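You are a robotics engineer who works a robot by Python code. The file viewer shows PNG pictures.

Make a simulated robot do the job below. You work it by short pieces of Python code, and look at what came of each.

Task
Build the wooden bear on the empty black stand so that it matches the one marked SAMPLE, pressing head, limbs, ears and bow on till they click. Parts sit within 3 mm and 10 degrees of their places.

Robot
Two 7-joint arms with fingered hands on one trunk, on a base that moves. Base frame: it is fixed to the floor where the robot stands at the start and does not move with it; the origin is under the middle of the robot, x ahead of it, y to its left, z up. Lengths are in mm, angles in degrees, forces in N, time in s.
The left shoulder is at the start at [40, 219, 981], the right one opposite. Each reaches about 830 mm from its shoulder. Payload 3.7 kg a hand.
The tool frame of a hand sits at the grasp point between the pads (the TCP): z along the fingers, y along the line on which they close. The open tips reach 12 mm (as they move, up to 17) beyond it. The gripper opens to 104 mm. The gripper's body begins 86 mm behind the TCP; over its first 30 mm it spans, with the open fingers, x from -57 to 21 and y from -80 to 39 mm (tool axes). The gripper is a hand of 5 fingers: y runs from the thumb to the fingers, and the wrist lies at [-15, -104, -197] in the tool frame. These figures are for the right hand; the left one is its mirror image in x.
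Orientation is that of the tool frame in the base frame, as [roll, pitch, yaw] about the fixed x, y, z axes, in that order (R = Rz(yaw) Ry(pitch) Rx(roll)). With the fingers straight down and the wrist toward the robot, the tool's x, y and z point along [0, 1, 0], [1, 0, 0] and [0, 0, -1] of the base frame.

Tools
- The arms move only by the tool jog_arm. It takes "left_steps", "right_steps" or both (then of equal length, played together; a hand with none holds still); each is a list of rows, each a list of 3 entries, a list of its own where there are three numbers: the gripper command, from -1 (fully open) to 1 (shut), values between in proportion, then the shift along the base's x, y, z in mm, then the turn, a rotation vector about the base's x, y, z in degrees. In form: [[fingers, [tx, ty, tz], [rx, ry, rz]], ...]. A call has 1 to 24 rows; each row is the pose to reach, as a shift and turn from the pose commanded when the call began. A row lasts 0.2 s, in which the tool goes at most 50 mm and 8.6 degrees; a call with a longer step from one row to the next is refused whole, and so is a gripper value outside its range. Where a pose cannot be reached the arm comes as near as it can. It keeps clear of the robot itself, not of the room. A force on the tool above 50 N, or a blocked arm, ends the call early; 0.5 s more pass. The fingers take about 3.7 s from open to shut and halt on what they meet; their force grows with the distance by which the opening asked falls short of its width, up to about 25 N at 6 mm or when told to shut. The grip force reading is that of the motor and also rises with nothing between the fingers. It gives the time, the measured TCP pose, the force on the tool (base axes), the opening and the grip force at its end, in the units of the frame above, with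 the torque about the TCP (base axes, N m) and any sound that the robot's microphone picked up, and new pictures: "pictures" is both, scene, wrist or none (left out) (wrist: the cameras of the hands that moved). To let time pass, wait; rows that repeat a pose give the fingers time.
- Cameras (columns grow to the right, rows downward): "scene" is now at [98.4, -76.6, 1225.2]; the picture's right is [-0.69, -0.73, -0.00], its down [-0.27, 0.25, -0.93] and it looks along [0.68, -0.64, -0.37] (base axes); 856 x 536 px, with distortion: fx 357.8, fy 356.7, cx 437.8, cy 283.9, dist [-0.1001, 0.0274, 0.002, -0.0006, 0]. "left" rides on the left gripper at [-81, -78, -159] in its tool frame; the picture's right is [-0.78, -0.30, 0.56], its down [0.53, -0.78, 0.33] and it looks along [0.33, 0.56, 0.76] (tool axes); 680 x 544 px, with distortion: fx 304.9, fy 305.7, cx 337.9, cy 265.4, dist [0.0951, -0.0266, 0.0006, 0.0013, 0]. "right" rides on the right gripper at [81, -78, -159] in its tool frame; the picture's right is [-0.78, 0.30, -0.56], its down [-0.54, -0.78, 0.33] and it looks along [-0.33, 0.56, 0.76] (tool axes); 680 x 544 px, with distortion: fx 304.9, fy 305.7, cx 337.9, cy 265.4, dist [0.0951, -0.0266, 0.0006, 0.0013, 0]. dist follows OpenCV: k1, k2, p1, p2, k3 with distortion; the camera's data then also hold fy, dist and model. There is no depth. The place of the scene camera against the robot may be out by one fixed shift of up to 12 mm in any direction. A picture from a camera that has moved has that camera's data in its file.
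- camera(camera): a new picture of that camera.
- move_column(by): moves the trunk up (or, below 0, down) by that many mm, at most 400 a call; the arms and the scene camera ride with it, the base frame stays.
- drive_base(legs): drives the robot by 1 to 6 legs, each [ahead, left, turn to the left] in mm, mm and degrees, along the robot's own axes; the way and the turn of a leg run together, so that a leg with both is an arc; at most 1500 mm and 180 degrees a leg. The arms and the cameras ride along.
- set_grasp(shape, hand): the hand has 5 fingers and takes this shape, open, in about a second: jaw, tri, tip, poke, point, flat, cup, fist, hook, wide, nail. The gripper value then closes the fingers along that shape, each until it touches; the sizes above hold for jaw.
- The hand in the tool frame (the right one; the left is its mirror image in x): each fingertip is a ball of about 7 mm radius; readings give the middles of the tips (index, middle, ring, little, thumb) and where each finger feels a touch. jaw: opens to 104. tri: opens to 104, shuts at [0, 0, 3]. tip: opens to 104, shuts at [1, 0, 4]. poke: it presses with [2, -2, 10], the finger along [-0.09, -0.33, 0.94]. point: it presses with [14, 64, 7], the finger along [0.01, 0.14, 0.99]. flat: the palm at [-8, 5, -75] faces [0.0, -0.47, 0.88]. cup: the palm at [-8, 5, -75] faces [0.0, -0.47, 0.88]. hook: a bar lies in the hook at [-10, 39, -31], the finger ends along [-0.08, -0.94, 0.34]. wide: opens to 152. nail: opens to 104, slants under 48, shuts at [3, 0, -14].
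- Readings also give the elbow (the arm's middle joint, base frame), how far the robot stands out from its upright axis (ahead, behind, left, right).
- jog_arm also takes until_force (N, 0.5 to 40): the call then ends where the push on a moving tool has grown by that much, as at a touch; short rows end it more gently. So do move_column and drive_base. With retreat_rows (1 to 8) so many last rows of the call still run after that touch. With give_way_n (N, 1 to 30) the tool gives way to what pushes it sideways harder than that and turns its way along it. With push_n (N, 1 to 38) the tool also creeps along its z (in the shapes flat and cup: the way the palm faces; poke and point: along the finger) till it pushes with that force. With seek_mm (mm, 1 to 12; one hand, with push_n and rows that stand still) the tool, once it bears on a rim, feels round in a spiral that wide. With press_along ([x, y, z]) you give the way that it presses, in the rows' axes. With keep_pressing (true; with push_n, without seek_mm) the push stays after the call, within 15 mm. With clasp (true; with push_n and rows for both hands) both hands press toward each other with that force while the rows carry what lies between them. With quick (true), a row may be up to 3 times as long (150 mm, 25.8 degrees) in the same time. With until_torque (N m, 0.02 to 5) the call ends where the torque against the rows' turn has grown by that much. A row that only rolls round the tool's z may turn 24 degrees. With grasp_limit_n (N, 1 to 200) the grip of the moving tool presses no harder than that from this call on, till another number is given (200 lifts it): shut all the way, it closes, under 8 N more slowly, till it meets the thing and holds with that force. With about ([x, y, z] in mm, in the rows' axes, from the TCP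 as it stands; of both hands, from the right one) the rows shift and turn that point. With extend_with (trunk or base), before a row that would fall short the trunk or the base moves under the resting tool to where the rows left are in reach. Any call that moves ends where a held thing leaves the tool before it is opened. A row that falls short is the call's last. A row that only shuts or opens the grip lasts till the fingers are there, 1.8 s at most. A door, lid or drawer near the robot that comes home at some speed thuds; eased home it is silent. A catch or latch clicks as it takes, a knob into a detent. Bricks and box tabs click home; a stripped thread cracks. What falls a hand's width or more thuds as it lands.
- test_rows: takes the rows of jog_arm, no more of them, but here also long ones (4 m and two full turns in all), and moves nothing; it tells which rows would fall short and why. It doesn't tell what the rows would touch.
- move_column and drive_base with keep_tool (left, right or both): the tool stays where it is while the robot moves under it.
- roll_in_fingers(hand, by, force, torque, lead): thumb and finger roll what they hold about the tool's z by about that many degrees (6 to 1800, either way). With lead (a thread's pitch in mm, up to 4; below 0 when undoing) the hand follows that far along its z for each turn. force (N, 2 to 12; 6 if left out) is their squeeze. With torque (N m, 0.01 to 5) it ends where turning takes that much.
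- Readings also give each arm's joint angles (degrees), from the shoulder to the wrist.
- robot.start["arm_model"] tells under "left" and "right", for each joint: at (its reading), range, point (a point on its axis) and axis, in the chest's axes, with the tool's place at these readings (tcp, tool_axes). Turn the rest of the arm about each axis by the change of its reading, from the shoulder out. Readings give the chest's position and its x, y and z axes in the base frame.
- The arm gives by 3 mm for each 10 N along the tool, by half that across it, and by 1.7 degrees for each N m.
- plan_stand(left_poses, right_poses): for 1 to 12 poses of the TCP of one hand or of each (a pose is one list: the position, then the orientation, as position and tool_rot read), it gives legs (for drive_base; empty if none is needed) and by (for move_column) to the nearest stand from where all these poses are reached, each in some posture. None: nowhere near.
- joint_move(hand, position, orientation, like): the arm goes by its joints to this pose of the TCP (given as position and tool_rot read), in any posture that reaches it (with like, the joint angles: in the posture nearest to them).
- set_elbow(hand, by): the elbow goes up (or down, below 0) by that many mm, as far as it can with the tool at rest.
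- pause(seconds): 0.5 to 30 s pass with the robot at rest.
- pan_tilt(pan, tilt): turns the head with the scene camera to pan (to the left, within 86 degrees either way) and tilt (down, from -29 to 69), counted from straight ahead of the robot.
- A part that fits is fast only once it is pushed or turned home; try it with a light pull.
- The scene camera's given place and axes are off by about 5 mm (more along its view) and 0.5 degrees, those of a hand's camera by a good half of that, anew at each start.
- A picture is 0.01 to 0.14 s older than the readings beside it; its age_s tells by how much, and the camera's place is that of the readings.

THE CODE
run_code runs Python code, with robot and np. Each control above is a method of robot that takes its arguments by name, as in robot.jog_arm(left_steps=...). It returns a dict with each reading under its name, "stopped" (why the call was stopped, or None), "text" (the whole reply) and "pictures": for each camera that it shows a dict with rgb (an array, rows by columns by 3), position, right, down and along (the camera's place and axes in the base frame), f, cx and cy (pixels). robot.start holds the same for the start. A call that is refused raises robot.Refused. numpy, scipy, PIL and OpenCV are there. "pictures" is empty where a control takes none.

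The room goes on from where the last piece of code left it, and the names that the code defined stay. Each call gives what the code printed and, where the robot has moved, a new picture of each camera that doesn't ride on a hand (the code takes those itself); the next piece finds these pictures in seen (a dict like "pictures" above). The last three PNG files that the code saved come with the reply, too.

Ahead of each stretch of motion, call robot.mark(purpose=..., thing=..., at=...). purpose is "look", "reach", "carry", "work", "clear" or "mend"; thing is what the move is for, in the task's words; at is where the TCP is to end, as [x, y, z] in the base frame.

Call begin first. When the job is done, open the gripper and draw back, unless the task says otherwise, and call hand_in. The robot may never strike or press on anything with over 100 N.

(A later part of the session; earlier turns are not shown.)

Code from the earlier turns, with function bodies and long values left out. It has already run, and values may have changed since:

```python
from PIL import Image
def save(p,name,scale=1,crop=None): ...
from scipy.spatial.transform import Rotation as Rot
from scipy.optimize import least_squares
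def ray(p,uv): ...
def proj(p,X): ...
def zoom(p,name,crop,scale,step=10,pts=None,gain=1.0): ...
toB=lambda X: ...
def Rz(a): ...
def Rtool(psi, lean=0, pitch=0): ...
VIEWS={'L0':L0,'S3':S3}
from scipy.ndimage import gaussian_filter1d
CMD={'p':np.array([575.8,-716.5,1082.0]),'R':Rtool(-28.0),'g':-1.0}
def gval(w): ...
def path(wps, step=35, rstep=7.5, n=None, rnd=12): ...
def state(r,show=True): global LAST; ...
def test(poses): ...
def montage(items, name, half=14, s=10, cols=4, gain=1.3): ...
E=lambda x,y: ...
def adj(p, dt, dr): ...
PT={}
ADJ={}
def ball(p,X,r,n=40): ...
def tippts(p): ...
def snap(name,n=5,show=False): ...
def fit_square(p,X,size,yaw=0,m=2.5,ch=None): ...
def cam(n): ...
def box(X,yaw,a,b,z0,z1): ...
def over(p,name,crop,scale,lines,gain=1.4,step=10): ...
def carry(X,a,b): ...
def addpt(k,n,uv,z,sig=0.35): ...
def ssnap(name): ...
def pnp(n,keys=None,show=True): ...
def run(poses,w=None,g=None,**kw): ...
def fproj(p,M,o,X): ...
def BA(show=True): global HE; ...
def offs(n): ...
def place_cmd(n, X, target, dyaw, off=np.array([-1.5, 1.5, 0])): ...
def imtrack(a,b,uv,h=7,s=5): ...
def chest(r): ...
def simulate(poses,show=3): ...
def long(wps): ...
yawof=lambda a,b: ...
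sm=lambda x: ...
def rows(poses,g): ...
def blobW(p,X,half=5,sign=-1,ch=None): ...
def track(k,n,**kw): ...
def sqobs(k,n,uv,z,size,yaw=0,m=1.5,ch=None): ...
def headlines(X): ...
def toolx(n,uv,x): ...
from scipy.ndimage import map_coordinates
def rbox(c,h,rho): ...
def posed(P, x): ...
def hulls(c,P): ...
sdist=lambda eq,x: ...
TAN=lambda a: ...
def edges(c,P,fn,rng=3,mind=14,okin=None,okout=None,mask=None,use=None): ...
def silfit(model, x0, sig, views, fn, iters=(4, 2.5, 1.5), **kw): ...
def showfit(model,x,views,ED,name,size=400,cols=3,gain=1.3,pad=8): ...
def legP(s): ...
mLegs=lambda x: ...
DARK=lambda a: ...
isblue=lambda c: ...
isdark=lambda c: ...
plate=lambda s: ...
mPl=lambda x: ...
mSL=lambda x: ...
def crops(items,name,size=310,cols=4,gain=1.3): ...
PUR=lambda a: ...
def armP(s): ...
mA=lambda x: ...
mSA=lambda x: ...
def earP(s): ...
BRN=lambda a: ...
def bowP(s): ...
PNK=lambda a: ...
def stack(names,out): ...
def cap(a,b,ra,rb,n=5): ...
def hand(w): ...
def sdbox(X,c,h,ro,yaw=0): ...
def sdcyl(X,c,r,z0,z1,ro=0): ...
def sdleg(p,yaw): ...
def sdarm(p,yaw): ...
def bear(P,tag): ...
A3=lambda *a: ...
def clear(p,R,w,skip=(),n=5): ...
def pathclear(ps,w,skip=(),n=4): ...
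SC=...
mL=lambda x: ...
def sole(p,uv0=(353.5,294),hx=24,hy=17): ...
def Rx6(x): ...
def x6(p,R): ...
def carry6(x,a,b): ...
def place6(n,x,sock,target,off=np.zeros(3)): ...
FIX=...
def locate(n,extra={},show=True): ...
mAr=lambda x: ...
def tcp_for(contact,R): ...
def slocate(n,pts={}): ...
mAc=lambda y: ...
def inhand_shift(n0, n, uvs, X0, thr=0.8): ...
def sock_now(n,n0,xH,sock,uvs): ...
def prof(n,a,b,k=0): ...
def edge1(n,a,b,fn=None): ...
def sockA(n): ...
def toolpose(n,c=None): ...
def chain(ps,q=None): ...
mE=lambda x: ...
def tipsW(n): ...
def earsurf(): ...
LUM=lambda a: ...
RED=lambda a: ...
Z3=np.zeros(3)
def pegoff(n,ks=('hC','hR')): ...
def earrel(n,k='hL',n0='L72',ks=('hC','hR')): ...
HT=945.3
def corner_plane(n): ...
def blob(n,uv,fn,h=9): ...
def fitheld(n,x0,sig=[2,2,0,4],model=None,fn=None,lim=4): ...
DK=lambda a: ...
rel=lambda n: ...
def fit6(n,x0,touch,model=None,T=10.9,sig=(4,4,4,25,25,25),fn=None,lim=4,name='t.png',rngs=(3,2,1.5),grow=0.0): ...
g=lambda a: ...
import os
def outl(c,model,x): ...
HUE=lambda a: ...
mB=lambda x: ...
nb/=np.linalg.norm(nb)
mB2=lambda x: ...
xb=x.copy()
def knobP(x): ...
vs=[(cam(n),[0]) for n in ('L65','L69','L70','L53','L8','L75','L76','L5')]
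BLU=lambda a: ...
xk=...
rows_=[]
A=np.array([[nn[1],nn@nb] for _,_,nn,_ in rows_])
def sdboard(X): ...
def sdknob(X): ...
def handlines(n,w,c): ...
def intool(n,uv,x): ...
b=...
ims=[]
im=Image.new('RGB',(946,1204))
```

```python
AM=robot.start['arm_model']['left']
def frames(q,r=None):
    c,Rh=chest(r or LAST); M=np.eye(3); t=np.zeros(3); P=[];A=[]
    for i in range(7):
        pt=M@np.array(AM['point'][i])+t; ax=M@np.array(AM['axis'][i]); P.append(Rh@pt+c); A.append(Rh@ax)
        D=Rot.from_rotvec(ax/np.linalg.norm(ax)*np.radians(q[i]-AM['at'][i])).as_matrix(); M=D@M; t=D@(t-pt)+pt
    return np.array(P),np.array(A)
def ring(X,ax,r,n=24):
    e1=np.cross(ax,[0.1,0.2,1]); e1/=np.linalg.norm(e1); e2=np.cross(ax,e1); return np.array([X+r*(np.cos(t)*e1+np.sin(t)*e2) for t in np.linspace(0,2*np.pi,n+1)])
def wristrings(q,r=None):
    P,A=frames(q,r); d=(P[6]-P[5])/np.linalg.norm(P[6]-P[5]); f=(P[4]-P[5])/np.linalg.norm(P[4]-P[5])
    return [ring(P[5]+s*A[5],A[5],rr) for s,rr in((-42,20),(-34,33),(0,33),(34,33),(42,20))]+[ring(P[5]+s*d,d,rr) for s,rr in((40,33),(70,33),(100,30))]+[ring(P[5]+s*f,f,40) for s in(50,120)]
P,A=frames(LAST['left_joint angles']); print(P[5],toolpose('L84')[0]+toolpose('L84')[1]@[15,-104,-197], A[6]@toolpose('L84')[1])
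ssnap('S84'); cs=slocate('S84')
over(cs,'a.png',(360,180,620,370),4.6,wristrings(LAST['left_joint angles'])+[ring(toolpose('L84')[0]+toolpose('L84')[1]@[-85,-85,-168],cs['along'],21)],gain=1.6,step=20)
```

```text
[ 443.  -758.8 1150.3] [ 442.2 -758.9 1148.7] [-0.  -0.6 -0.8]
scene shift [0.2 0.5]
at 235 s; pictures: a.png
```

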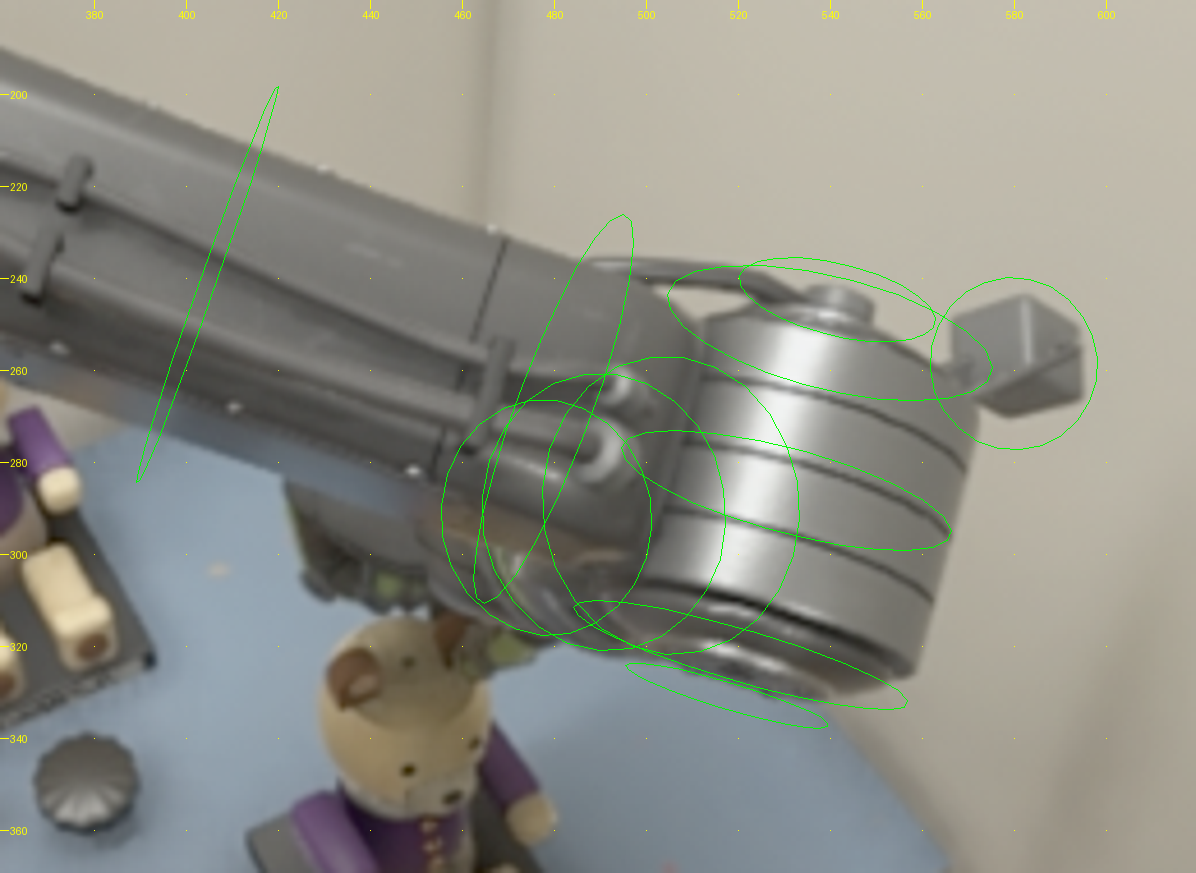

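```python
AML=robot.start['arm_model']['left']; AM=robot.start['arm_model']
def frames(q,r=None):
    c,Rh=chest(r or LAST); M=np.eye(3); t=np.zeros(3); P=[];A=[]
    for i in range(7):
        pt=M@np.array(AML['point'][i])+t; ax=M@np.array(AML['axis'][i]); P.append(Rh@pt+c); A.append(Rh@ax)
        D=Rot.from_rotvec(ax/np.linalg.norm(ax)*np.radians(q[i]-AML['at'][i])).as_matrix(); M=D@M; t=D@(t-pt)+pt
    return np.array(P),np.array(A)
def hand(w):
    h=w/2+6.5; S={}
    dip=(-3,h+min(7,max(0,(68-h)*0.25)),-12); pip=(-6,min(49,24+0.55*h),-37)
    S['itip']=cap((-1,h,3.6),dip,6.5,7,3); S['index']=cap(dip,pip,7,8)+cap(pip,(-12,27,-76),8,11)
    ip=(0,-18-0.7*h,-17); mp=(0,-30-0.25*h,-45)
    S['ttip']=cap((0,-h-1,2.6),ip,7.5,9.5,4)[:2]; S['thumb']=cap((0,-h-1,2.6),ip,7.5,9.5,4)[2:]+cap(ip,mp,9,11)+cap(mp,(0,-33,-72),12,18)
    S['curl']=[]
    for m,p,d in (((12,27,-76),(9,21,-35),(9,0,-33)),((32,23,-79),(28,17,-41),(26,-2,-41)),((48,13,-85),(42,10,-50),(39,-5,-48))): S['curl']+=cap(m,p,10,8)+cap(p,d,8,7)
    S['palm']=cap((-11,27,-78),(0,-50,-112),13,18,7)+cap((17,27,-78),(15,-50,-112),13,18,7)+cap((46,13,-85),(34,-50,-112),12,18,7)
    S['wrist']=cap((15,-62,-141),(15,-104,-197),33,36,3); S['cam']=[np.array([-85,-85,-168,21.])]+cap((-85,-85,-168),(0,-62,-141),8,8)
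    return {k:np.array(v) for k,v in S.items()}
def wclear(q):
    X=np.vstack(wristrings(q)); return min((round(float(SC[k](X).min()),1),k) for k in ('earL','earR','head','board'))
for psi in (25,27.5):
 for lean in (-9,-12,-15):
  for pitch in (0,2,4):
    R1=Rtool(psi,lean,pitch); a=tcp_for(xb[:3]+[0,0,10.6],R1)
    o=chain(path([(CMD['p']+[0,0,30],None),(a+[-15,-15,110],R1),(a,R1)]))
    print(psi,lean,pitch,wclear(o[-1][0]),[c for c in clear(a,R1,21,('bow',),10) if c[2] not in('table','bow')][:3])
```

```text
25 -9 0 (43.2, 'earL') [(-2.7, 'curl', 'board'), (4.4, 'palm', 'board'), (5.0, 'thumb', 'knob')]
25 -9 2 (38.0, 'earL') [(-1.2, 'curl', 'board'), (4.4, 'thumb', 'knob'), (5.7, 'palm', 'board')]
25 -9 4 (33.5, 'earL') [(-0.3, 'curl', 'board'), (3.9, 'thumb', 'knob'), (7.1, 'palm', 'board')]
25 -12 0 (36.8, 'earL') [(0.4, 'curl', 'board'), (4.0, 'thumb', 'knob'), (8.3, 'index', 's_plate')]
25 -12 2 (30.5, 'earL') [(1.6, 'curl', 'board'), (3.4, 'thumb', 'knob'), (8.7, 'ttip', 'knob')]
25 -12 4 (25.1, 'earL') [(2.4, 'curl', 'board'), (2.9, 'thumb', 'knob'), (8.6, 'ttip', 'knob')]
25 -15 0 (32.1, 'earL') [(1.7, 'curl', 'board'), (3.0, 'thumb', 'knob'), (7.6, 'index', 's_plate')]
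25 -15 2 (24.8, 'earL') [(2.4, 'thumb', 'knob'), (3.8, 'curl', 'board'), (8.2, 'index', 's_plate')]
25 -15 4 (18.1, 'earL') [(1.8, 'thumb', 'knob'), (4.8, 'curl', 'board'), (8.3, 'ttip', 'knob')]
27.5 -9 0 (41.0, 'earL') [(-3.0, 'curl', 'board'), (3.5, 'palm', 'board'), (3.9, 'thumb', 'knob')]
27.5 -9 2 (35.0, 'earL') [(-1.5, 'curl', 'board'), (3.3, 'thumb', 'knob'), (4.8, 'palm', 'board')]
27.5 -9 4 (29.9, 'earL') [(-0.3, 'curl', 'board'), (2.7, 'thumb', 'knob'), (6.4, 'palm', 'board')]
27.5 -12 0 (35.8, 'earL') [(-0.0, 'curl', 'board'), (2.9, 'thumb', 'knob'), (7.3, 'palm', 'board')]
27.5 -12 2 (28.8, 'earL') [(1.2, 'curl', 'board'), (2.3, 'thumb', 'knob'), (7.9, 'ttip', 'knob')]
27.5 -12 4 (22.4, 'earL') [(1.7, 'thumb', 'knob'), (2.2, 'curl', 'board'), (7.8, 'ttip', 'knob')]
27.5 -15 0 (29.3, 'earL') [(1.9, 'thumb', 'knob'), (2.7, 'curl', 'board'), (7.7, 'ttip', 'knob')]
27.5 -15 2 (25.1, 'earL') [(1.3, 'thumb', 'knob'), (3.7, 'curl', 'board'), (7.5, 'ttip', 'knob')]
27.5 -15 4 (17.6, 'earL') [(0.7, 'thumb', 'knob'), (4.5, 'curl', 'board'), (7.5, 'ttip', 'knob')]
at 235 s; pictures: none, as the robot has not moved
```

```python
R1=Rtool(26.5,-13,1); a=tcp_for(xb[:3]+[0,0,10.6],R1)
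p=CMD['p'].copy(); R=CMD['R']; p1=p+[-0.8,1.2,0.4]
ps=path([(p1+[0,0,34],R),(np.array([612,-668,975]),Rtool(16,-8,2)),(a+[-14,-10,75],R1),(a+[-2,-1.5,19],R1)],step=26,rnd=10)
for q,_ in ps: print(q)
ok=test(ps); print(pathclear(ps,22,n=8)); print([wclear(q) for q,_,_ in chain(ps)][-6:])
print(test(ps+[(a,R1)]))
R2=Rtool(1.5,-13,1); b=tcp_for(np.r_[PT['hC'][:2],HT+10.6],R2)
print(test(long([(b+[0,0,26],R2),(b,R2)])))
```

```text
[ 561.2 -761.3  974.5]
[ 563.3 -755.9  993.9]
[ 575.1 -734.6  990.1]
[ 587.4 -712.4  985.1]
[ 599.7 -690.2  980. ]
[ 611.6 -668.9  973.4]
[ 620.6 -654.3  954.9]
[ 629.3 -640.6  934.7]
[ 637.9 -626.9  914.6]
[ 646.5 -613.3  894.3]
[ 652.7 -606.8  870.7]
[ 658.1 -603.   845.7]
[ 660.8 -601.1  833.2]
every row is in reach
[(2.7, 0, 'ttip', 'earR'), (4.8, 12, 'curl', 'board'), (7.7, 0, 'ttip', 'head'), (9.5, 0, 'itip', 'earR'), (10.4, 12, 'itip', 'bow'), (10.9, 12, 'ttip', 'knob'), (12.1, 3, 'ttip', 'earL'), (14.8, 12, 'palm', 'board')]
[(78.7, 'earL'), (69.9, 'earL'), (66.3, 'earL'), (57.3, 'earL'), (45.7, 'earL'), (42.6, 'earL')]
every row is in reach
True
every row is in reach
True
at 235 s; pictures: scene
```

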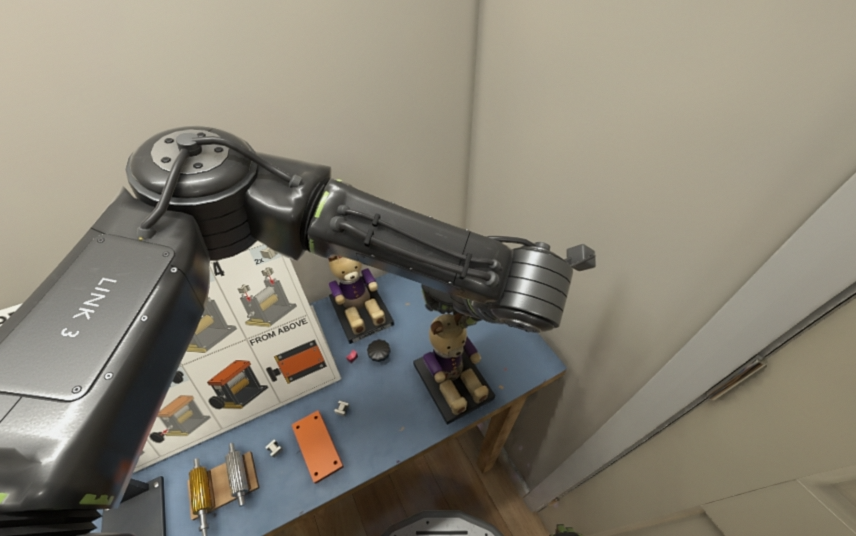

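```python
robot.mark(purpose='clear',thing='second ear',at=list(toB(p1)))
r=run([(p1,R),(p1,R)],g=[1,gval(22)],pictures='none')
snap('L85'); locate('L85')
if 'pop' not in r['text'] and r['left_finger_gap']>18:
    ps=path([(p1+[-1.5,0,35],R),(np.array([612,-668,977]),Rtool(16,-8,2)),(a+[-15,-12,75],R1),(a+[-3,-3,20],R1)],step=26,rnd=10)
    robot.mark(purpose='reach',thing='bow',at=list(toB(a)))
    r=run(ps,pictures='none')
    snap('L86'); locate('L86'); save(VIEWS['L86'],'a.png',1.5)
    BS_=xb[4:].copy(); mB=lambda x:[posed(bowP(BS_),x)]
    showfit(mB,xb[:4],[(cam('L86'),[0])],None,'b.png',size=800,cols=1,gain=1.6,pad=25)
    print((tipsW('L86')-xb[:3])@Rz(xb[3]))
showfit(mE,np.array([558.2,-761.8,HT,0]),[(cam('L84'),[0]),(cam('L85'),[0])],None,'c.png',size=640,cols=2,gain=1.6,pad=18)
```

```text
t 236.1 stopped: None | tcp [ 559.5 -761.2  959.1] d [-1.3 -0.7 -2.9] drot [-0.2 -0.1 -0. ] | F [ 0.1 -0.2 -0.5] T [  5. -22.  10.] gap 26.2 grip 0.1
   q [96.1, 0.4, -105.6, 104.1, 63.7, -103.5, 133.2] elbow [ 608.  -527.8 1231.1] tips [[-1.2, 18.8, 3.2], [9.0, -4.0, -48.9], [24.5, -6.1, -57.0], [37.2, -7.4, -65.4], [0.5, -20.2, 2.7]]
   > left joints allow a turn about the tool's z of: [100.0, -50.0]
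L85 pts {'spot': 0.1, 'dot': 0.1, 'dot2': 0.2, 'sp4': 0.2} edges {'plate': 82, 'splate': 51, 'legL': 86, 'legR': 103, 'armR': 35, 'armL': 32} tcp-read [ 0.4  0.3 -0.9] tcp-cmd [-0.8 -0.4 -3.8]
t 239.2 stopped: None | tcp [ 659.2 -602.4  832.4] d [-0.6  0.1 -1.8] drot [ 0.   0.2 -0. ] | F [-0.4 -1.   0.1] T [34. 12.  0.] gap 26.2 grip 0.0
   q [87.9, 18.2, -121.6, 98.4, 65.9, -95.2, 137.1] elbow [ 645.7 -436.9 1182.2] tips [[-1.2, 18.8, 3.2], [9.3, -3.4, -47.5], [24.9, -6.8, -55.5], [37.4, -9.0, -62.0], [0.5, -20.2, 2.7]]
   > left_touch: [-, -, [37.1, 27.5, -32.8], -, -]
   > left joints allow a turn about the tool's z of: [100.0, -50.0]
L86 pts {} edges {'splate': 169} tcp-read [-0.5  0.1  0.1] tcp-cmd [-1.1  0.2 -1.6]
[[ 14.3  -1.5  29.5]
 [-24.8  -0.5  29.6]]
at 239 s; pictures: scene, a.png, b.png, c.png
```

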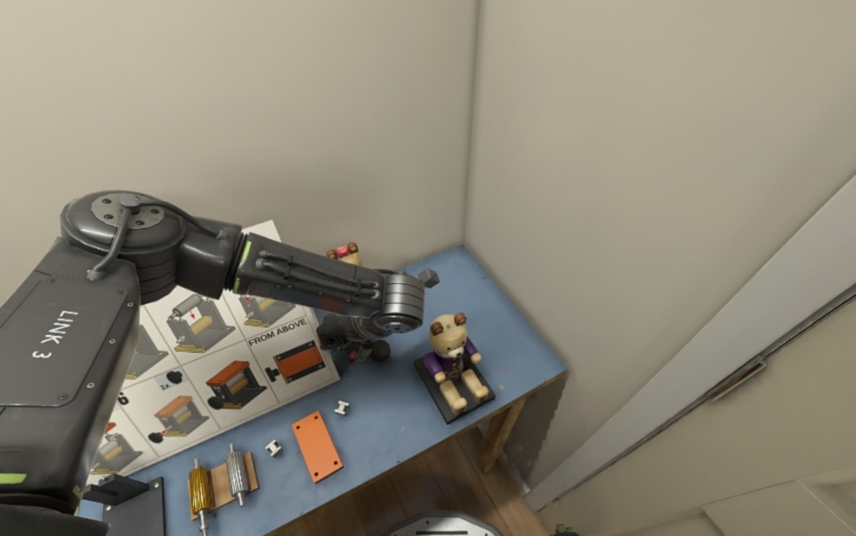

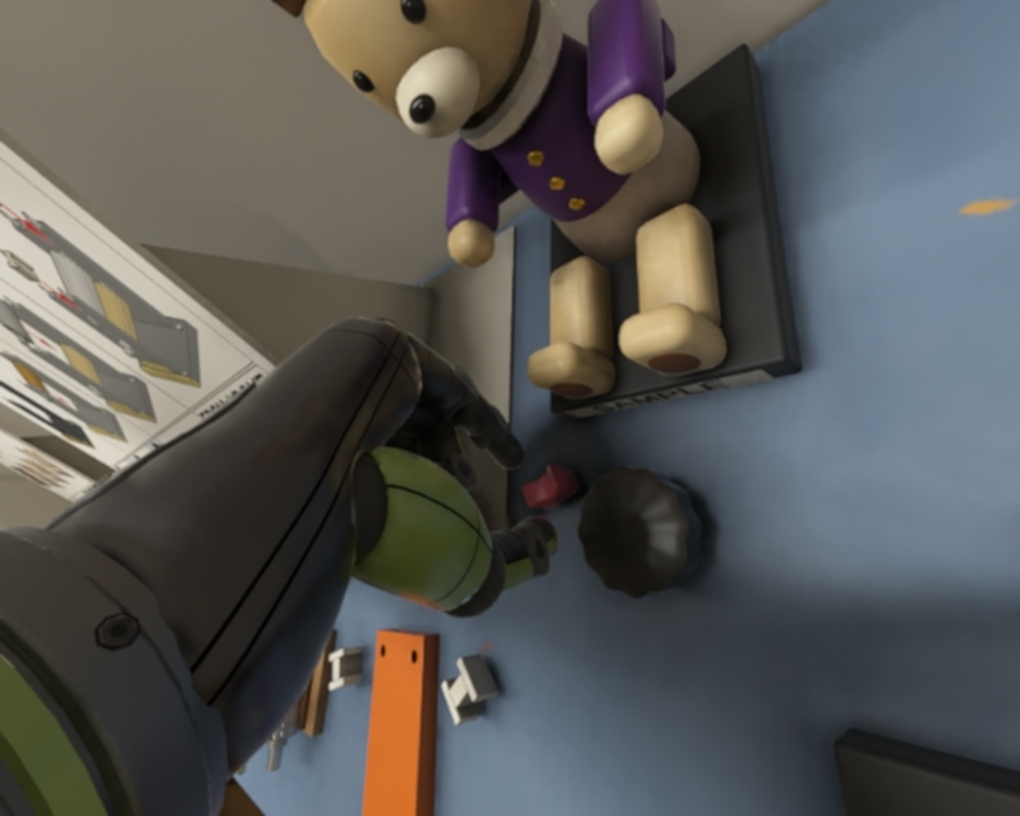

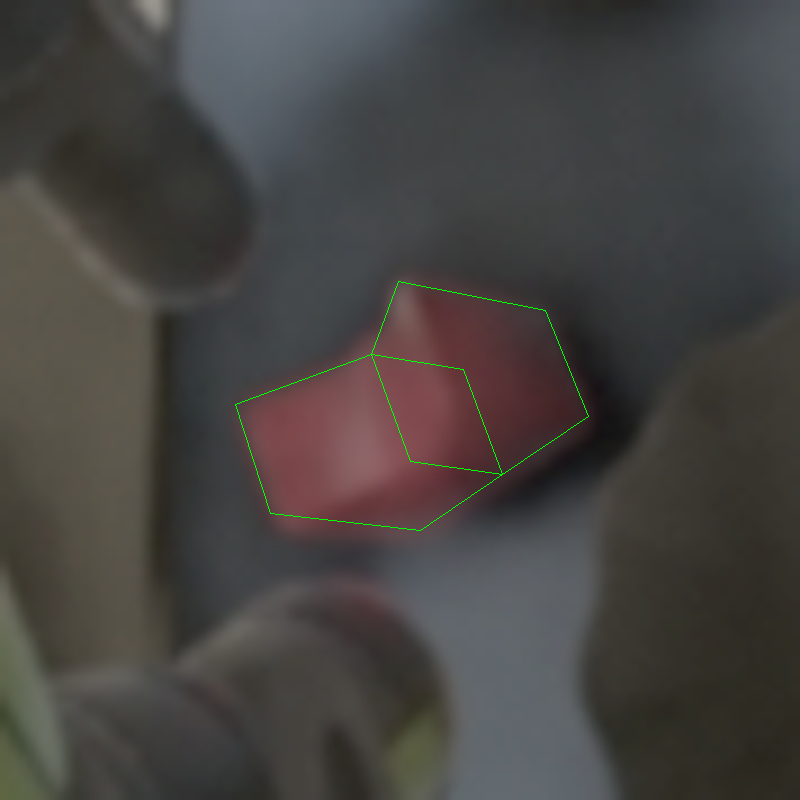

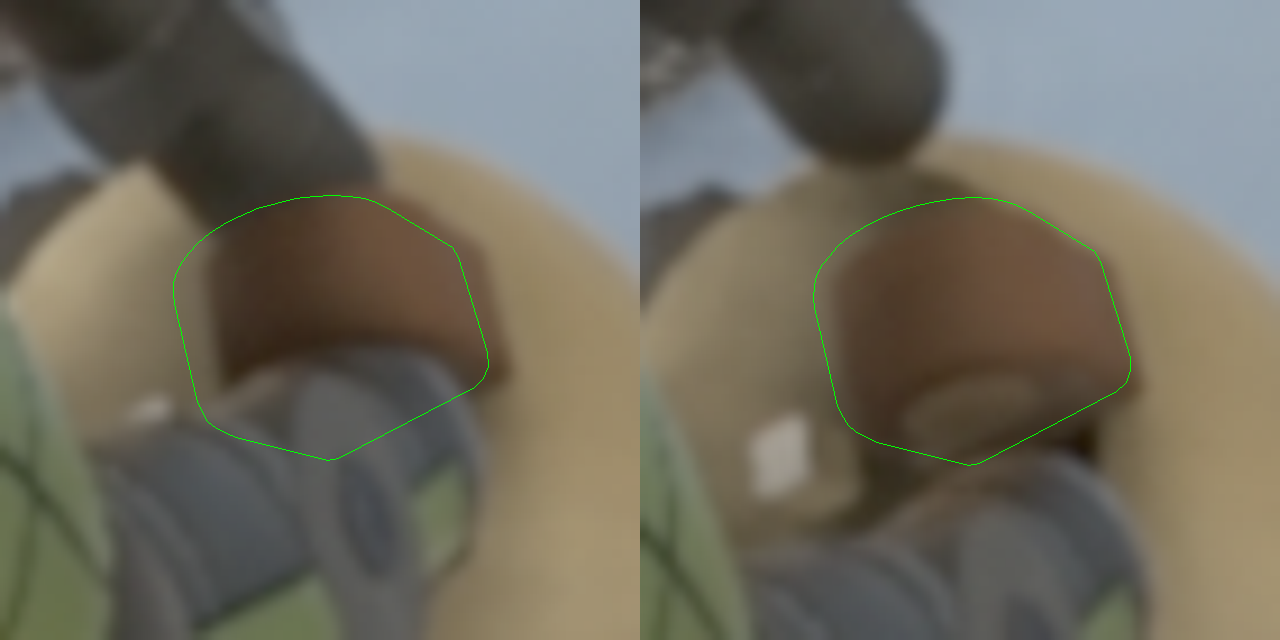

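```python
p,R=toolpose('L86'); Tp=p+R@[37.1,27.5,-32.8]; print(Tp,sdboard(Tp[None]))
def hand(w):
    h=w/2+6.5; S={}
    dip=(-3,h+min(7,max(0,(68-h)*0.25)),-12); pip=(-6,min(49,24+0.55*h),-37)
    S['itip']=cap((-1,h,3.6),dip,6.5,7,3); S['index']=cap(dip,pip,7,8)+cap(pip,(-12,27,-76),8,11)
    ip=(0,-18-0.7*h,-17); mp=(0,-30-0.25*h,-45)
    S['ttip']=cap((0,-h-1,2.6),ip,7.5,9.5,4)[:2]; S['thumb']=cap((0,-h-1,2.6),ip,7.5,9.5,4)[2:]+cap(ip,mp,9,11)+cap(mp,(0,-33,-72),12,18)
    for k,m,p,d,r_ in (('mid',(12,27,-76),(11,24,-32),(9,0,-33),9),('ring',(32,23,-79),(31,22,-36),(28,-2,-39),9),('little',(48,13,-85),(45,14,-51),(40,-5,-49),8)): S[k]=cap(m,p,10,r_,10)+cap(p,d,r_,7,8)
    S['palm']=cap((-11,27,-78),(0,-50,-112),13,18,7)+cap((17,27,-78),(15,-50,-112),13,18,7)+cap((46,13,-85),(34,-50,-112),12,18,7)
    S['wrist']=cap((15,-62,-141),(15,-104,-197),33,36,3); S['cam']=[np.array([-85,-85,-168,21.])]+cap((-85,-85,-168),(0,-62,-141),8,8)
    return {k:np.array(v) for k,v in S.items()}
print('now',clear(p,R,26,(),4))
vs=[(cam('L86'),[0])]
x86,ED=silfit(mB2,xb,[2,2,0,5,0.7,0.5,0.7,0.7],vs,RED,iters=(3,2),mind=8); print(x86)
showfit(mB2,x86,vs,ED,'a.png',size=600,cols=1,gain=1.7)
showfit(knobP,[644.2,-647.4,20.9,813.5,824.5,8,824.6],vs,None,'b.png',size=600,cols=1,gain=1.7)
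for psi in (24,26):
 for lean in (-18,-21,-24):
  for pitch in (-2,1):
    R1=Rtool(psi,lean,pitch); a=tcp_for(xb[:3]+[0,0,11.2],R1)
    o=chain(path([(a,R1)]))
    print(psi,lean,pitch,wclear(o[-1][0]),[c for c in clear(a,R1,19,('bow',),12) if c[2] not in('table','bow')][:5])
for lean in (-21,-24):
    R2=Rtool(1,lean,0); b=tcp_for(np.r_[PT['hC'][:2],HT+11],R2)
    print(test(long([(CMD['p']+[-20,-10,120],CMD['R']),(b+[0,0,28],R2),(b,R2)])))
```

```text
[ 669.9 -564.8  873.4] [0.4]
now [(-1.5, 'ring', 'board'), (9.1, 'ttip', 'knob'), (9.8, 'itip', 'bow'), (12.0, 'thumb', 'knob')]
n 47 median|res| px 0.16
[ 662.  -598.9  800.    27.1    9.5   18.7   16.3   10.9]
24 -18 -2 (29.4, 'earL') [(-2.9, 'little', 'board'), (-1.9, 'ring', 'board'), (3.5, 'thumb', 'knob'), (6.5, 'index', 's_plate'), (6.5, 'itip', 's_plate')]
24 -18 1 (25.0, 'earL') [(-0.8, 'ring', 'board'), (0.6, 'little', 'board'), (2.5, 'thumb', 'knob'), (7.2, 'index', 's_legL'), (7.5, 'index', 's_plate')]
24 -21 -2 (19.9, 'earL') [(-1.3, 'little', 'board'), (0.4, 'ring', 'board'), (2.5, 'thumb', 'knob'), (4.4, 'index', 's_legL'), (5.7, 'index', 's_plate')]
24 -21 1 (14.3, 'earL') [(1.4, 'ring', 'board'), (1.4, 'thumb', 'knob'), (1.9, 'little', 'board'), (4.7, 'index', 's_legL'), (6.8, 'index', 's_plate')]
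24 -24 -2 (12.3, 'earL') [(1.2, 'little', 'board'), (1.5, 'thumb', 'knob'), (1.9, 'index', 's_legL'), (2.7, 'ring', 'board'), (4.9, 'index', 's_plate')]
24 -24 1 (5.0, 'earL') [(0.4, 'thumb', 'knob'), (2.3, 'index', 's_legL'), (3.8, 'ring', 'board'), (3.9, 'little', 'board'), (6.0, 'index', 's_plate')]
26 -18 -2 (27.1, 'earL') [(-2.4, 'ring', 'board'), (-2.1, 'little', 'board'), (2.8, 'thumb', 'knob'), (7.0, 'index', 's_plate'), (7.0, 'itip', 's_plate')]
26 -18 1 (21.6, 'earL') [(-1.3, 'ring', 'board'), (1.4, 'little', 'board'), (1.7, 'thumb', 'knob'), (8.0, 'index', 's_plate'), (8.0, 'itip', 's_plate')]
26 -21 -2 (18.5, 'earL') [(-0.9, 'little', 'board'), (-0.1, 'ring', 'board'), (1.8, 'thumb', 'knob'), (5.6, 'index', 's_legL'), (6.2, 'index', 's_plate')]
26 -21 1 (11.7, 'earL') [(0.7, 'thumb', 'knob'), (1.0, 'ring', 'board'), (2.4, 'little', 'board'), (5.8, 'index', 's_legL'), (7.2, 'index', 's_plate')]
26 -24 -2 (13.3, 'earL') [(0.8, 'thumb', 'knob'), (1.3, 'little', 'board'), (2.2, 'ring', 'board'), (3.1, 'index', 's_legL'), (5.5, 'index', 's_plate')]
26 -24 1 (4.5, 'earL') [(-0.4, 'thumb', 'knob'), (3.3, 'index', 's_legL'), (3.3, 'ring', 'board'), (4.2, 'little', 'board'), (6.4, 'index', 's_plate')]
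every row is in reach
True
every row is in reach
True
at 239 s; pictures: scene, a.png, b.png
```

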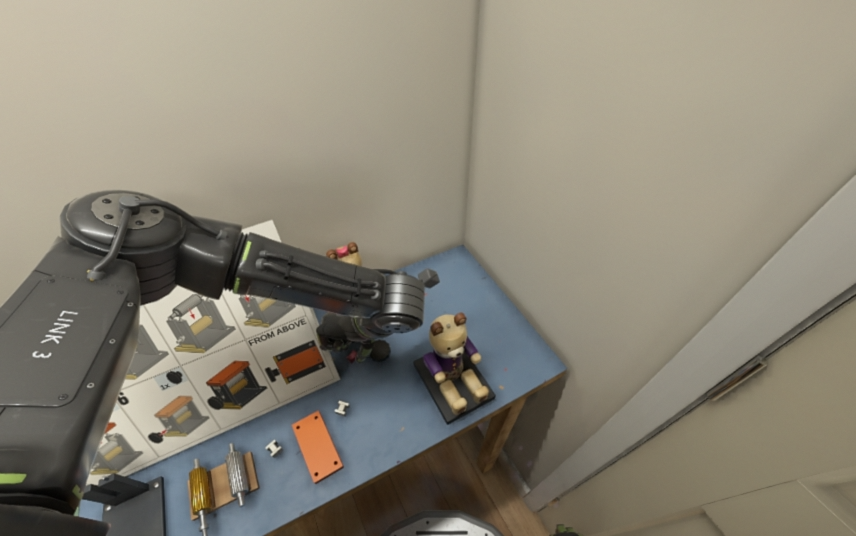

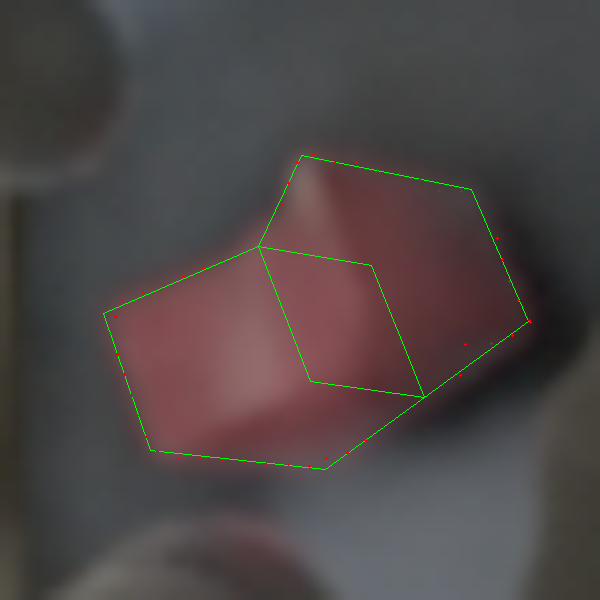

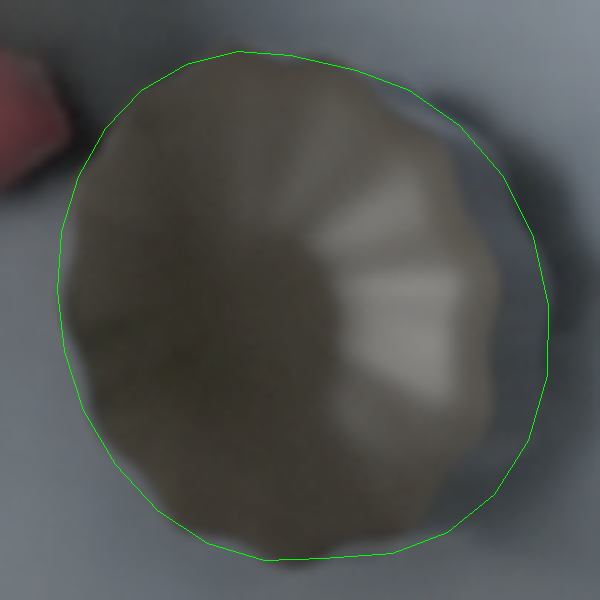

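```python
BS_=np.array([9.4,18.6,16.6,10.9]); xb4=np.array([662.1,-599.0,800,26.5])
FIX['bow']=(mB(xb4)[0],RED,{'mind':10})
R1=Rtool(26,-20,0.5); a=xb4[:3]+[0,0,10.8]-R1@[-0.6,-0.3,3.2]; off=np.array([-1.3,-0.3,-1.0]); print(a)
p=CMD['p'].copy()
ps=[(p+[0.8,-0.3,-1.5],Rtool(26.3,-16,0.8)),(a-off+[-1.2,-0.8,16],R1),(a-off+[0,-0.3,13],R1)]
print(pathclear([(q+off,R_) for q,R_ in ps],20,n=5))
robot.mark(purpose='reach',thing='bow',at=list(toB(a)))
r=run(ps,w=18,until_force=3,pictures='none')
snap('L87'); locate('L87'); print((tipsW('L87')-xb4[:3])@Rz(xb4[3])); print(clear(*toolpose('L87'),19,(),5))
showfit(mB,xb4,[(cam('L87'),[0])],None,'b.png',size=800,cols=1,gain=1.7,pad=35)
```

```text
[ 662.6 -599.4  814. ]
[(-0.5, 0, 'ring', 'board'), (6.9, 2, 'itip', 'bow'), (7.0, 2, 'little', 'board'), (8.7, 0, 'ttip', 'knob')]
t 240.3 stopped: None | tcp [ 662.6 -598.6  826.8] d [-1.3  0.7 -1.2] drot [-0.  -0.4 -0.2] | F [-1.1 -0.   0.8] T [ 14.  17. -20.] gap 18.2 grip 0.1
   q [86.6, 15.5, -121.8, 92.1, 69.2, -96.9, 130.0] elbow [ 639.5 -452.5 1175.1] tips [[0.6, 15.3, 4.2], [9.3, -3.4, -47.5], [24.9, -6.8, -55.5], [34.8, -8.3, -62.3], [0.6, -15.9, 3.7]]
   > left joints allow a turn about the tool's z of: [260.0, -70.0]
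L87 pts {} edges {'splate': 138, 'bow': 50} tcp-read [-0.1 -0.6 -0.1] tcp-cmd [-1.5  0.2 -1.3]
[[ 15.6   1.5  23.1]
 [-15.6   1.7  23.2]]
[(-0.7, 'ring', 'board'), (6.4, 'itip', 'bow'), (7.0, 'little', 'board'), (7.2, 'ttip', 'bow'), (8.8, 'thumb', 'knob')]
at 240 s; pictures: scene, b.png
```

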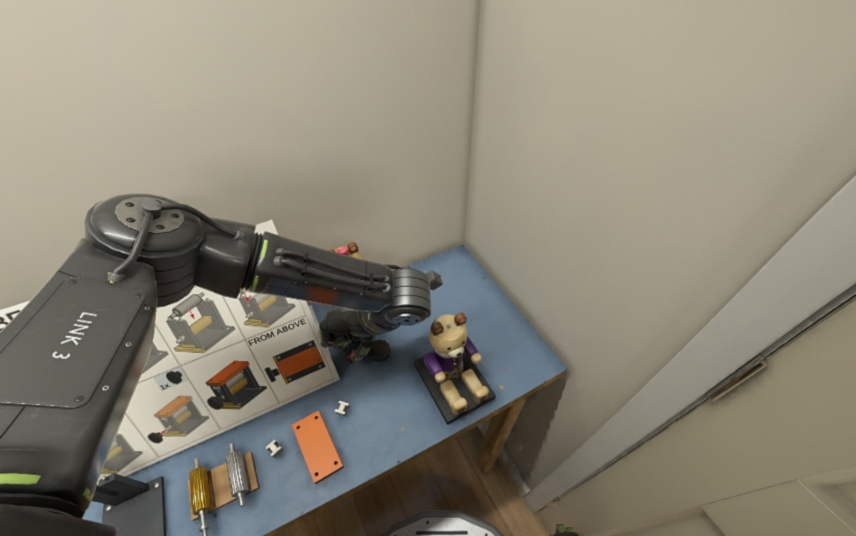

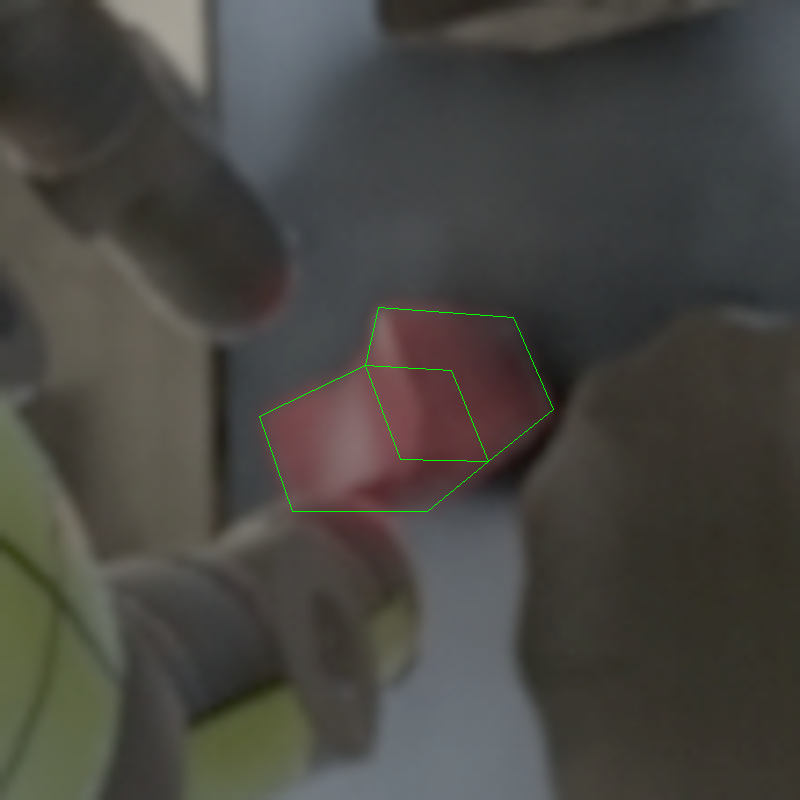

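```python
p=CMD['p'].copy(); R=CMD['R']; d=Rz(26)@[0.3,-0.6,0]
r=run([(p+d+[0,0,-z],R) for z in (4.5,9,11.3,12.7)],until_force=2.5,pictures='none')
snap('L88'); locate('L88'); print((tipsW('L88')-xb4[:3])@Rz(xb4[3]),toolpose('L88')[0]); print(clear(*toolpose('L88'),18,(),7), wclear(r['left_joint angles']))
showfit(mB,xb4,[(cam('L88'),[0])],None,'b.png',size=800,cols=1,gain=1.7,pad=35)
```

```text
t 241.6 stopped: None | tcp [ 662.9 -599.8  813.9] d [-1.5 -0.1 -1.4] drot [ 0.1 -0.6 -0.2] | F [-1.  -0.4  0.3] T [119. -60.  80.] gap 19.3 grip 0.1
   q [85.0, 14.7, -122.2, 90.1, 68.3, -96.1, 129.9] elbow [ 641.7 -454.5 1168.5] tips [[0.6, 15.3, 4.2], [9.1, -3.8, -46.4], [24.9, -6.8, -55.5], [34.8, -8.3, -62.3], [-0.6, -16.8, 3.2]]
   > left_touch: [-, -, -, [48.3, 21.5, -41.0], -]
   > left joints allow a turn about the tool's z of: [100.0, -80.0]
L88 pts {} edges {'splate': 129, 'bow': 43} tcp-read [-0.1 -1.2  0.2] tcp-cmd [-1.6 -1.3 -1.3]
[[ 15.1  -0.3  10.6]
 [-17.   -1.4  10.5]] [ 662.8 -601.   814.1]
[(0.0, 'thumb', 'knob'), (1.2, 'ring', 'board'), (2.4, 'little', 'board'), (3.3, 'itip', 'bow'), (3.8, 'ttip', 'table'), (4.1, 'itip', 'table'), (4.8, 'ttip', 'bow')] (15.6, 'earL')
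at 242 s; pictures: scene, b.png
```

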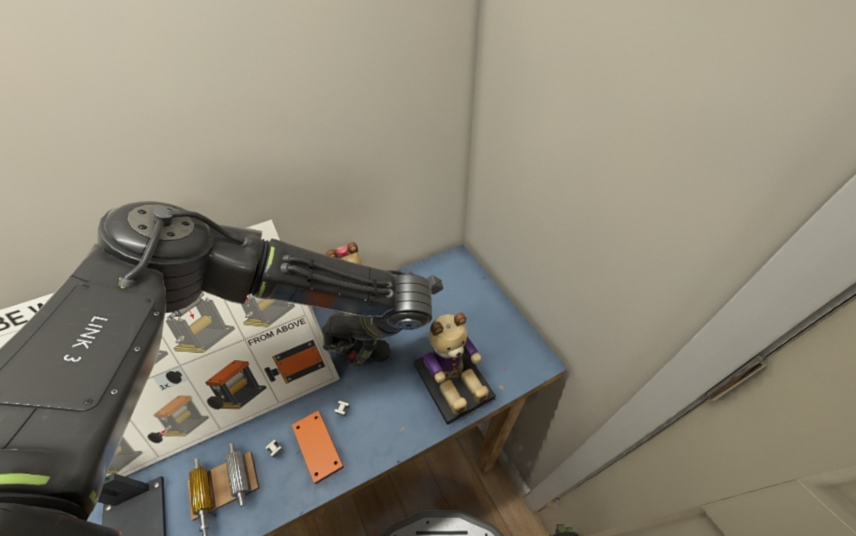

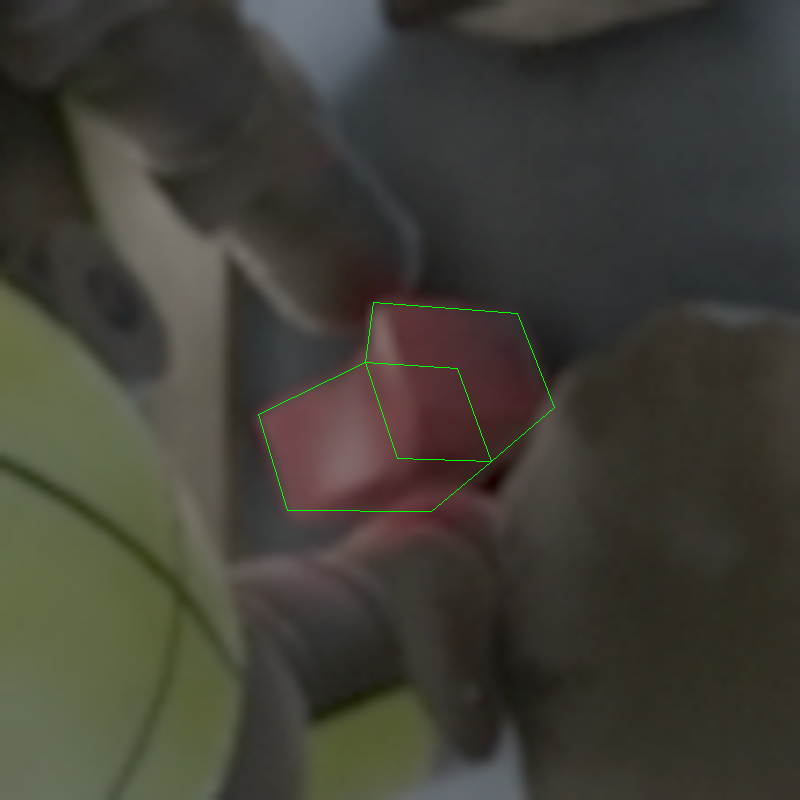

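```python
p=CMD['p'].copy(); R=CMD['R']
r=run([(p,R)]*3,g=1,grasp_limit_n=11,pictures='none')
FIX.pop('bow',None)
snap('L89'); locate('L89'); print((tipsW('L89')-xb4[:3])@Rz(xb4[3]))
print([imtrack(VIEWS['L88'],VIEWS['L89'],uv) for uv in ((400,245),(440,235),(310,460))])
showfit(mB,xb4,[(cam('L88'),[0]),(cam('L89'),[0])],None,'b.png',size=640,cols=2,gain=1.8,pad=16)
```

```text
t 243.3 stopped: None | tcp [ 663.1 -599.6  813.8] d [-1.4  0.2 -1.5] drot [-0.1 -0.4 -0.2] | F [ 0.1 -0.5  1.2] T [-24. -56.  50.] gap 7.1 grip 5.5
   q [85.0, 14.8, -122.2, 90.2, 68.2, -96.0, 129.9] elbow [ 641.7 -454.5 1168.5] tips [[-0.7, 10.6, 4.4], [8.2, -2.4, -56.0], [23.7, -7.4, -63.1], [36.5, -7.9, -67.8], [-0.5, -11.0, 3.5]]
   > left_mean force: [-0.25, -0.53, 0.78]
   > left_touch: [[-1.8, 4.5, 3.5], -, -, -, [0.8, -5.8, 2.6]]
   > left joints allow a turn about the tool's z of: [100.0, -80.0]
L89 pts {} edges {'splate': 120} tcp-read [ 0.1 -1.2  0.5] tcp-cmd [-1.2 -1.  -1. ]
[[ 10.8  -1.4  10. ]
 [-10.8  -1.2  10.7]]
[(array([0., 0.]), 0.98), (array([0.9, 0.1]), 0.99), (array([-0. ,  0.7]), 1.0)]
at 243 s; pictures: scene, b.png
```

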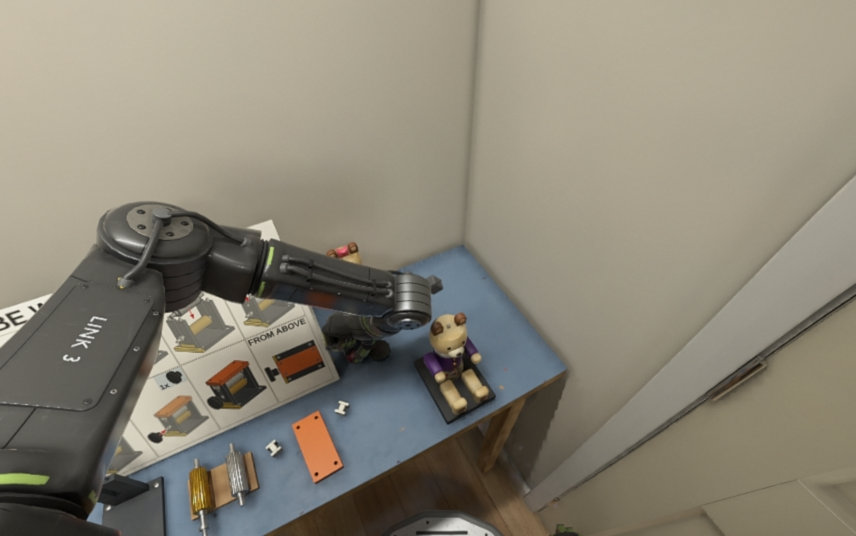

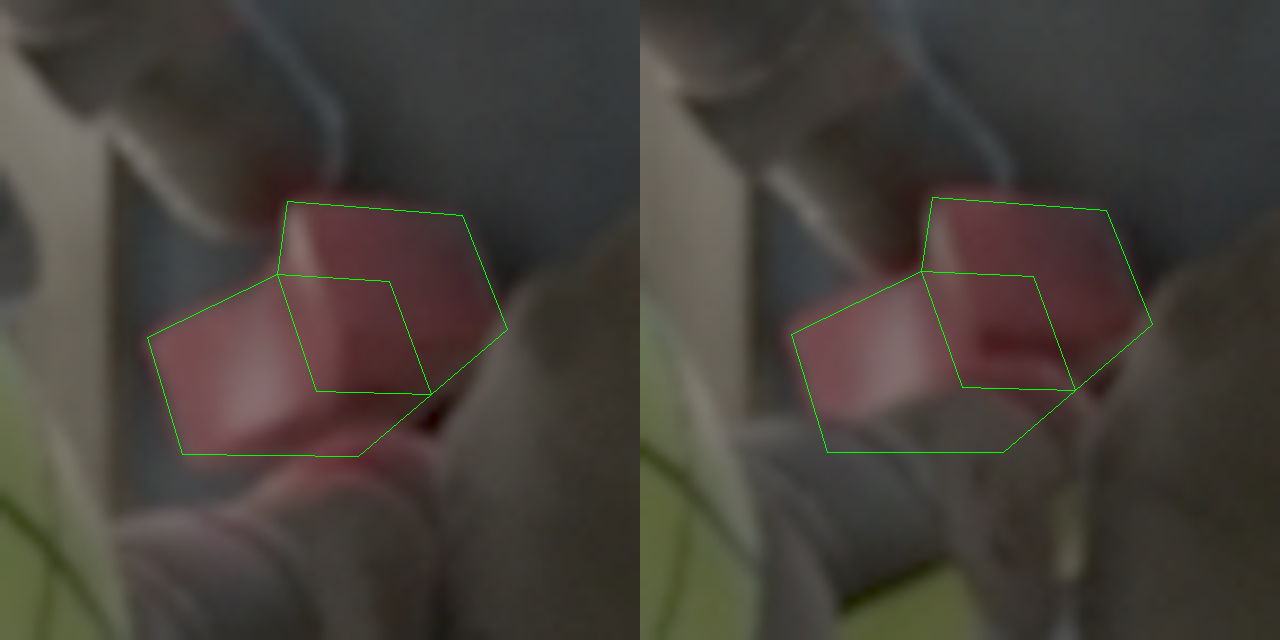

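```python
def fitB(n,x0,sig=[2,2,0,4]):
    c=cam(n); ctr=proj(c,np.array(x0[:3])+[0,0,10])[0]; th=proj(c,tipsW(n)[1])[0]; dr=(th-ctr)/np.linalg.norm(th-ctr)
    vs=[(c,[0],lambda q:(q-ctr)@dr<5)]
    x,ED=silfit(mB,x0,sig,vs,RED,iters=(3.5,2.5),mind=8); showfit(mB,x,vs,ED,'t.png',size=600,cols=1,gain=1.7); im=Image.open('t.png').copy(); os.remove('t.png'); return x,im
x88,i1=fitB('L88',xb4); x89,i2=fitB('L89',xb4); print(x88,x89)
p,R=toolpose('L89'); print('touch mid',(p+R@[-0.5,-0.65,3.0]-x89[:3])@Rz(26))
im=Image.new('RGB',(1200,600)); im.paste(i1,(0,0)); im.paste(i2,(600,0)); im.save('a.png')
SC.pop('bow',None)
xH=np.r_[x89-0.5*(x88-xb4),0,0]
print(pegoff('L85',('hC',)))
t,Rt=place6('L89',xH,Z3,PT['hC']+[-0.2,-0.5,12.5],np.array([-1.0,-0.6,-2.0])); print(t)
p=CMD['p'].copy(); R=CMD['R']
ps=[(p+[-1,-0.3,3],R),(p+[-3,-1.2,10],R)]
c0=dict(CMD); CMD['p']=ps[-1][0]
ps+=path([(p+[-16,-9,70],R),(np.array([618,-655,985]),Rz(18)@Rt),(t+[10,12,13],Rt),(t+[0,0,10],Rt),(t,Rt)],step=26,rnd=10); CMD.update(c0)
for q,_ in ps: print(q)
ok=test(ps); print(pathclear([(q+[-1.2,-1,-1],R_) for q,R_ in ps],8,n=7),min(wclear(q) for q,_,_ in chain(ps)), test(ps+[(t-[0,0,22],Rt)]))
```

```text
n 31 median|res| px 0.21
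n 31 median|res| px 0.27
[ 662.3 -598.8  800.    27.3] [ 662.8 -597.9  800.    26.5]
touch mid [-1.5 -2.2 11.3]
[[-0.6 -1.   0. ]]
[ 558.4 -744.8  979.5]
[ 663.4 -600.1  818.3]
[ 661.4 -601.   825.3]
[ 658.8 -602.5  837.2]
[ 653.7 -605.6  861. ]
[ 648.4 -609.4  884.5]
[ 642.  -618.5  906.3]
[ 635.5 -628.4  927.7]
[ 628.9 -638.4  949.2]
[ 622.4 -648.3  970.6]
[ 613.6 -661.9  985.5]
[ 600.5 -682.4  987.6]
[ 587.4 -703.   989.6]
[ 574.3 -723.6  991.6]
[ 561.  -741.7  988.5]
[ 558.4 -744.8  979.5]
every row is in reach
every row is in reach
[(0.5, 0, 'ring', 'board'), (2.1, 0, 'little', 'board'), (2.8, 0, 'thumb', 'knob'), (8.5, 1, 'ttip', 'knob'), (10.2, 14, 'itip', 'earR'), (11.5, 14, 'ttip', 'earR'), (13.9, 14, 'itip', 'earL')] (18.2, 'earL') True
at 243 s; pictures: scene, a.png
```

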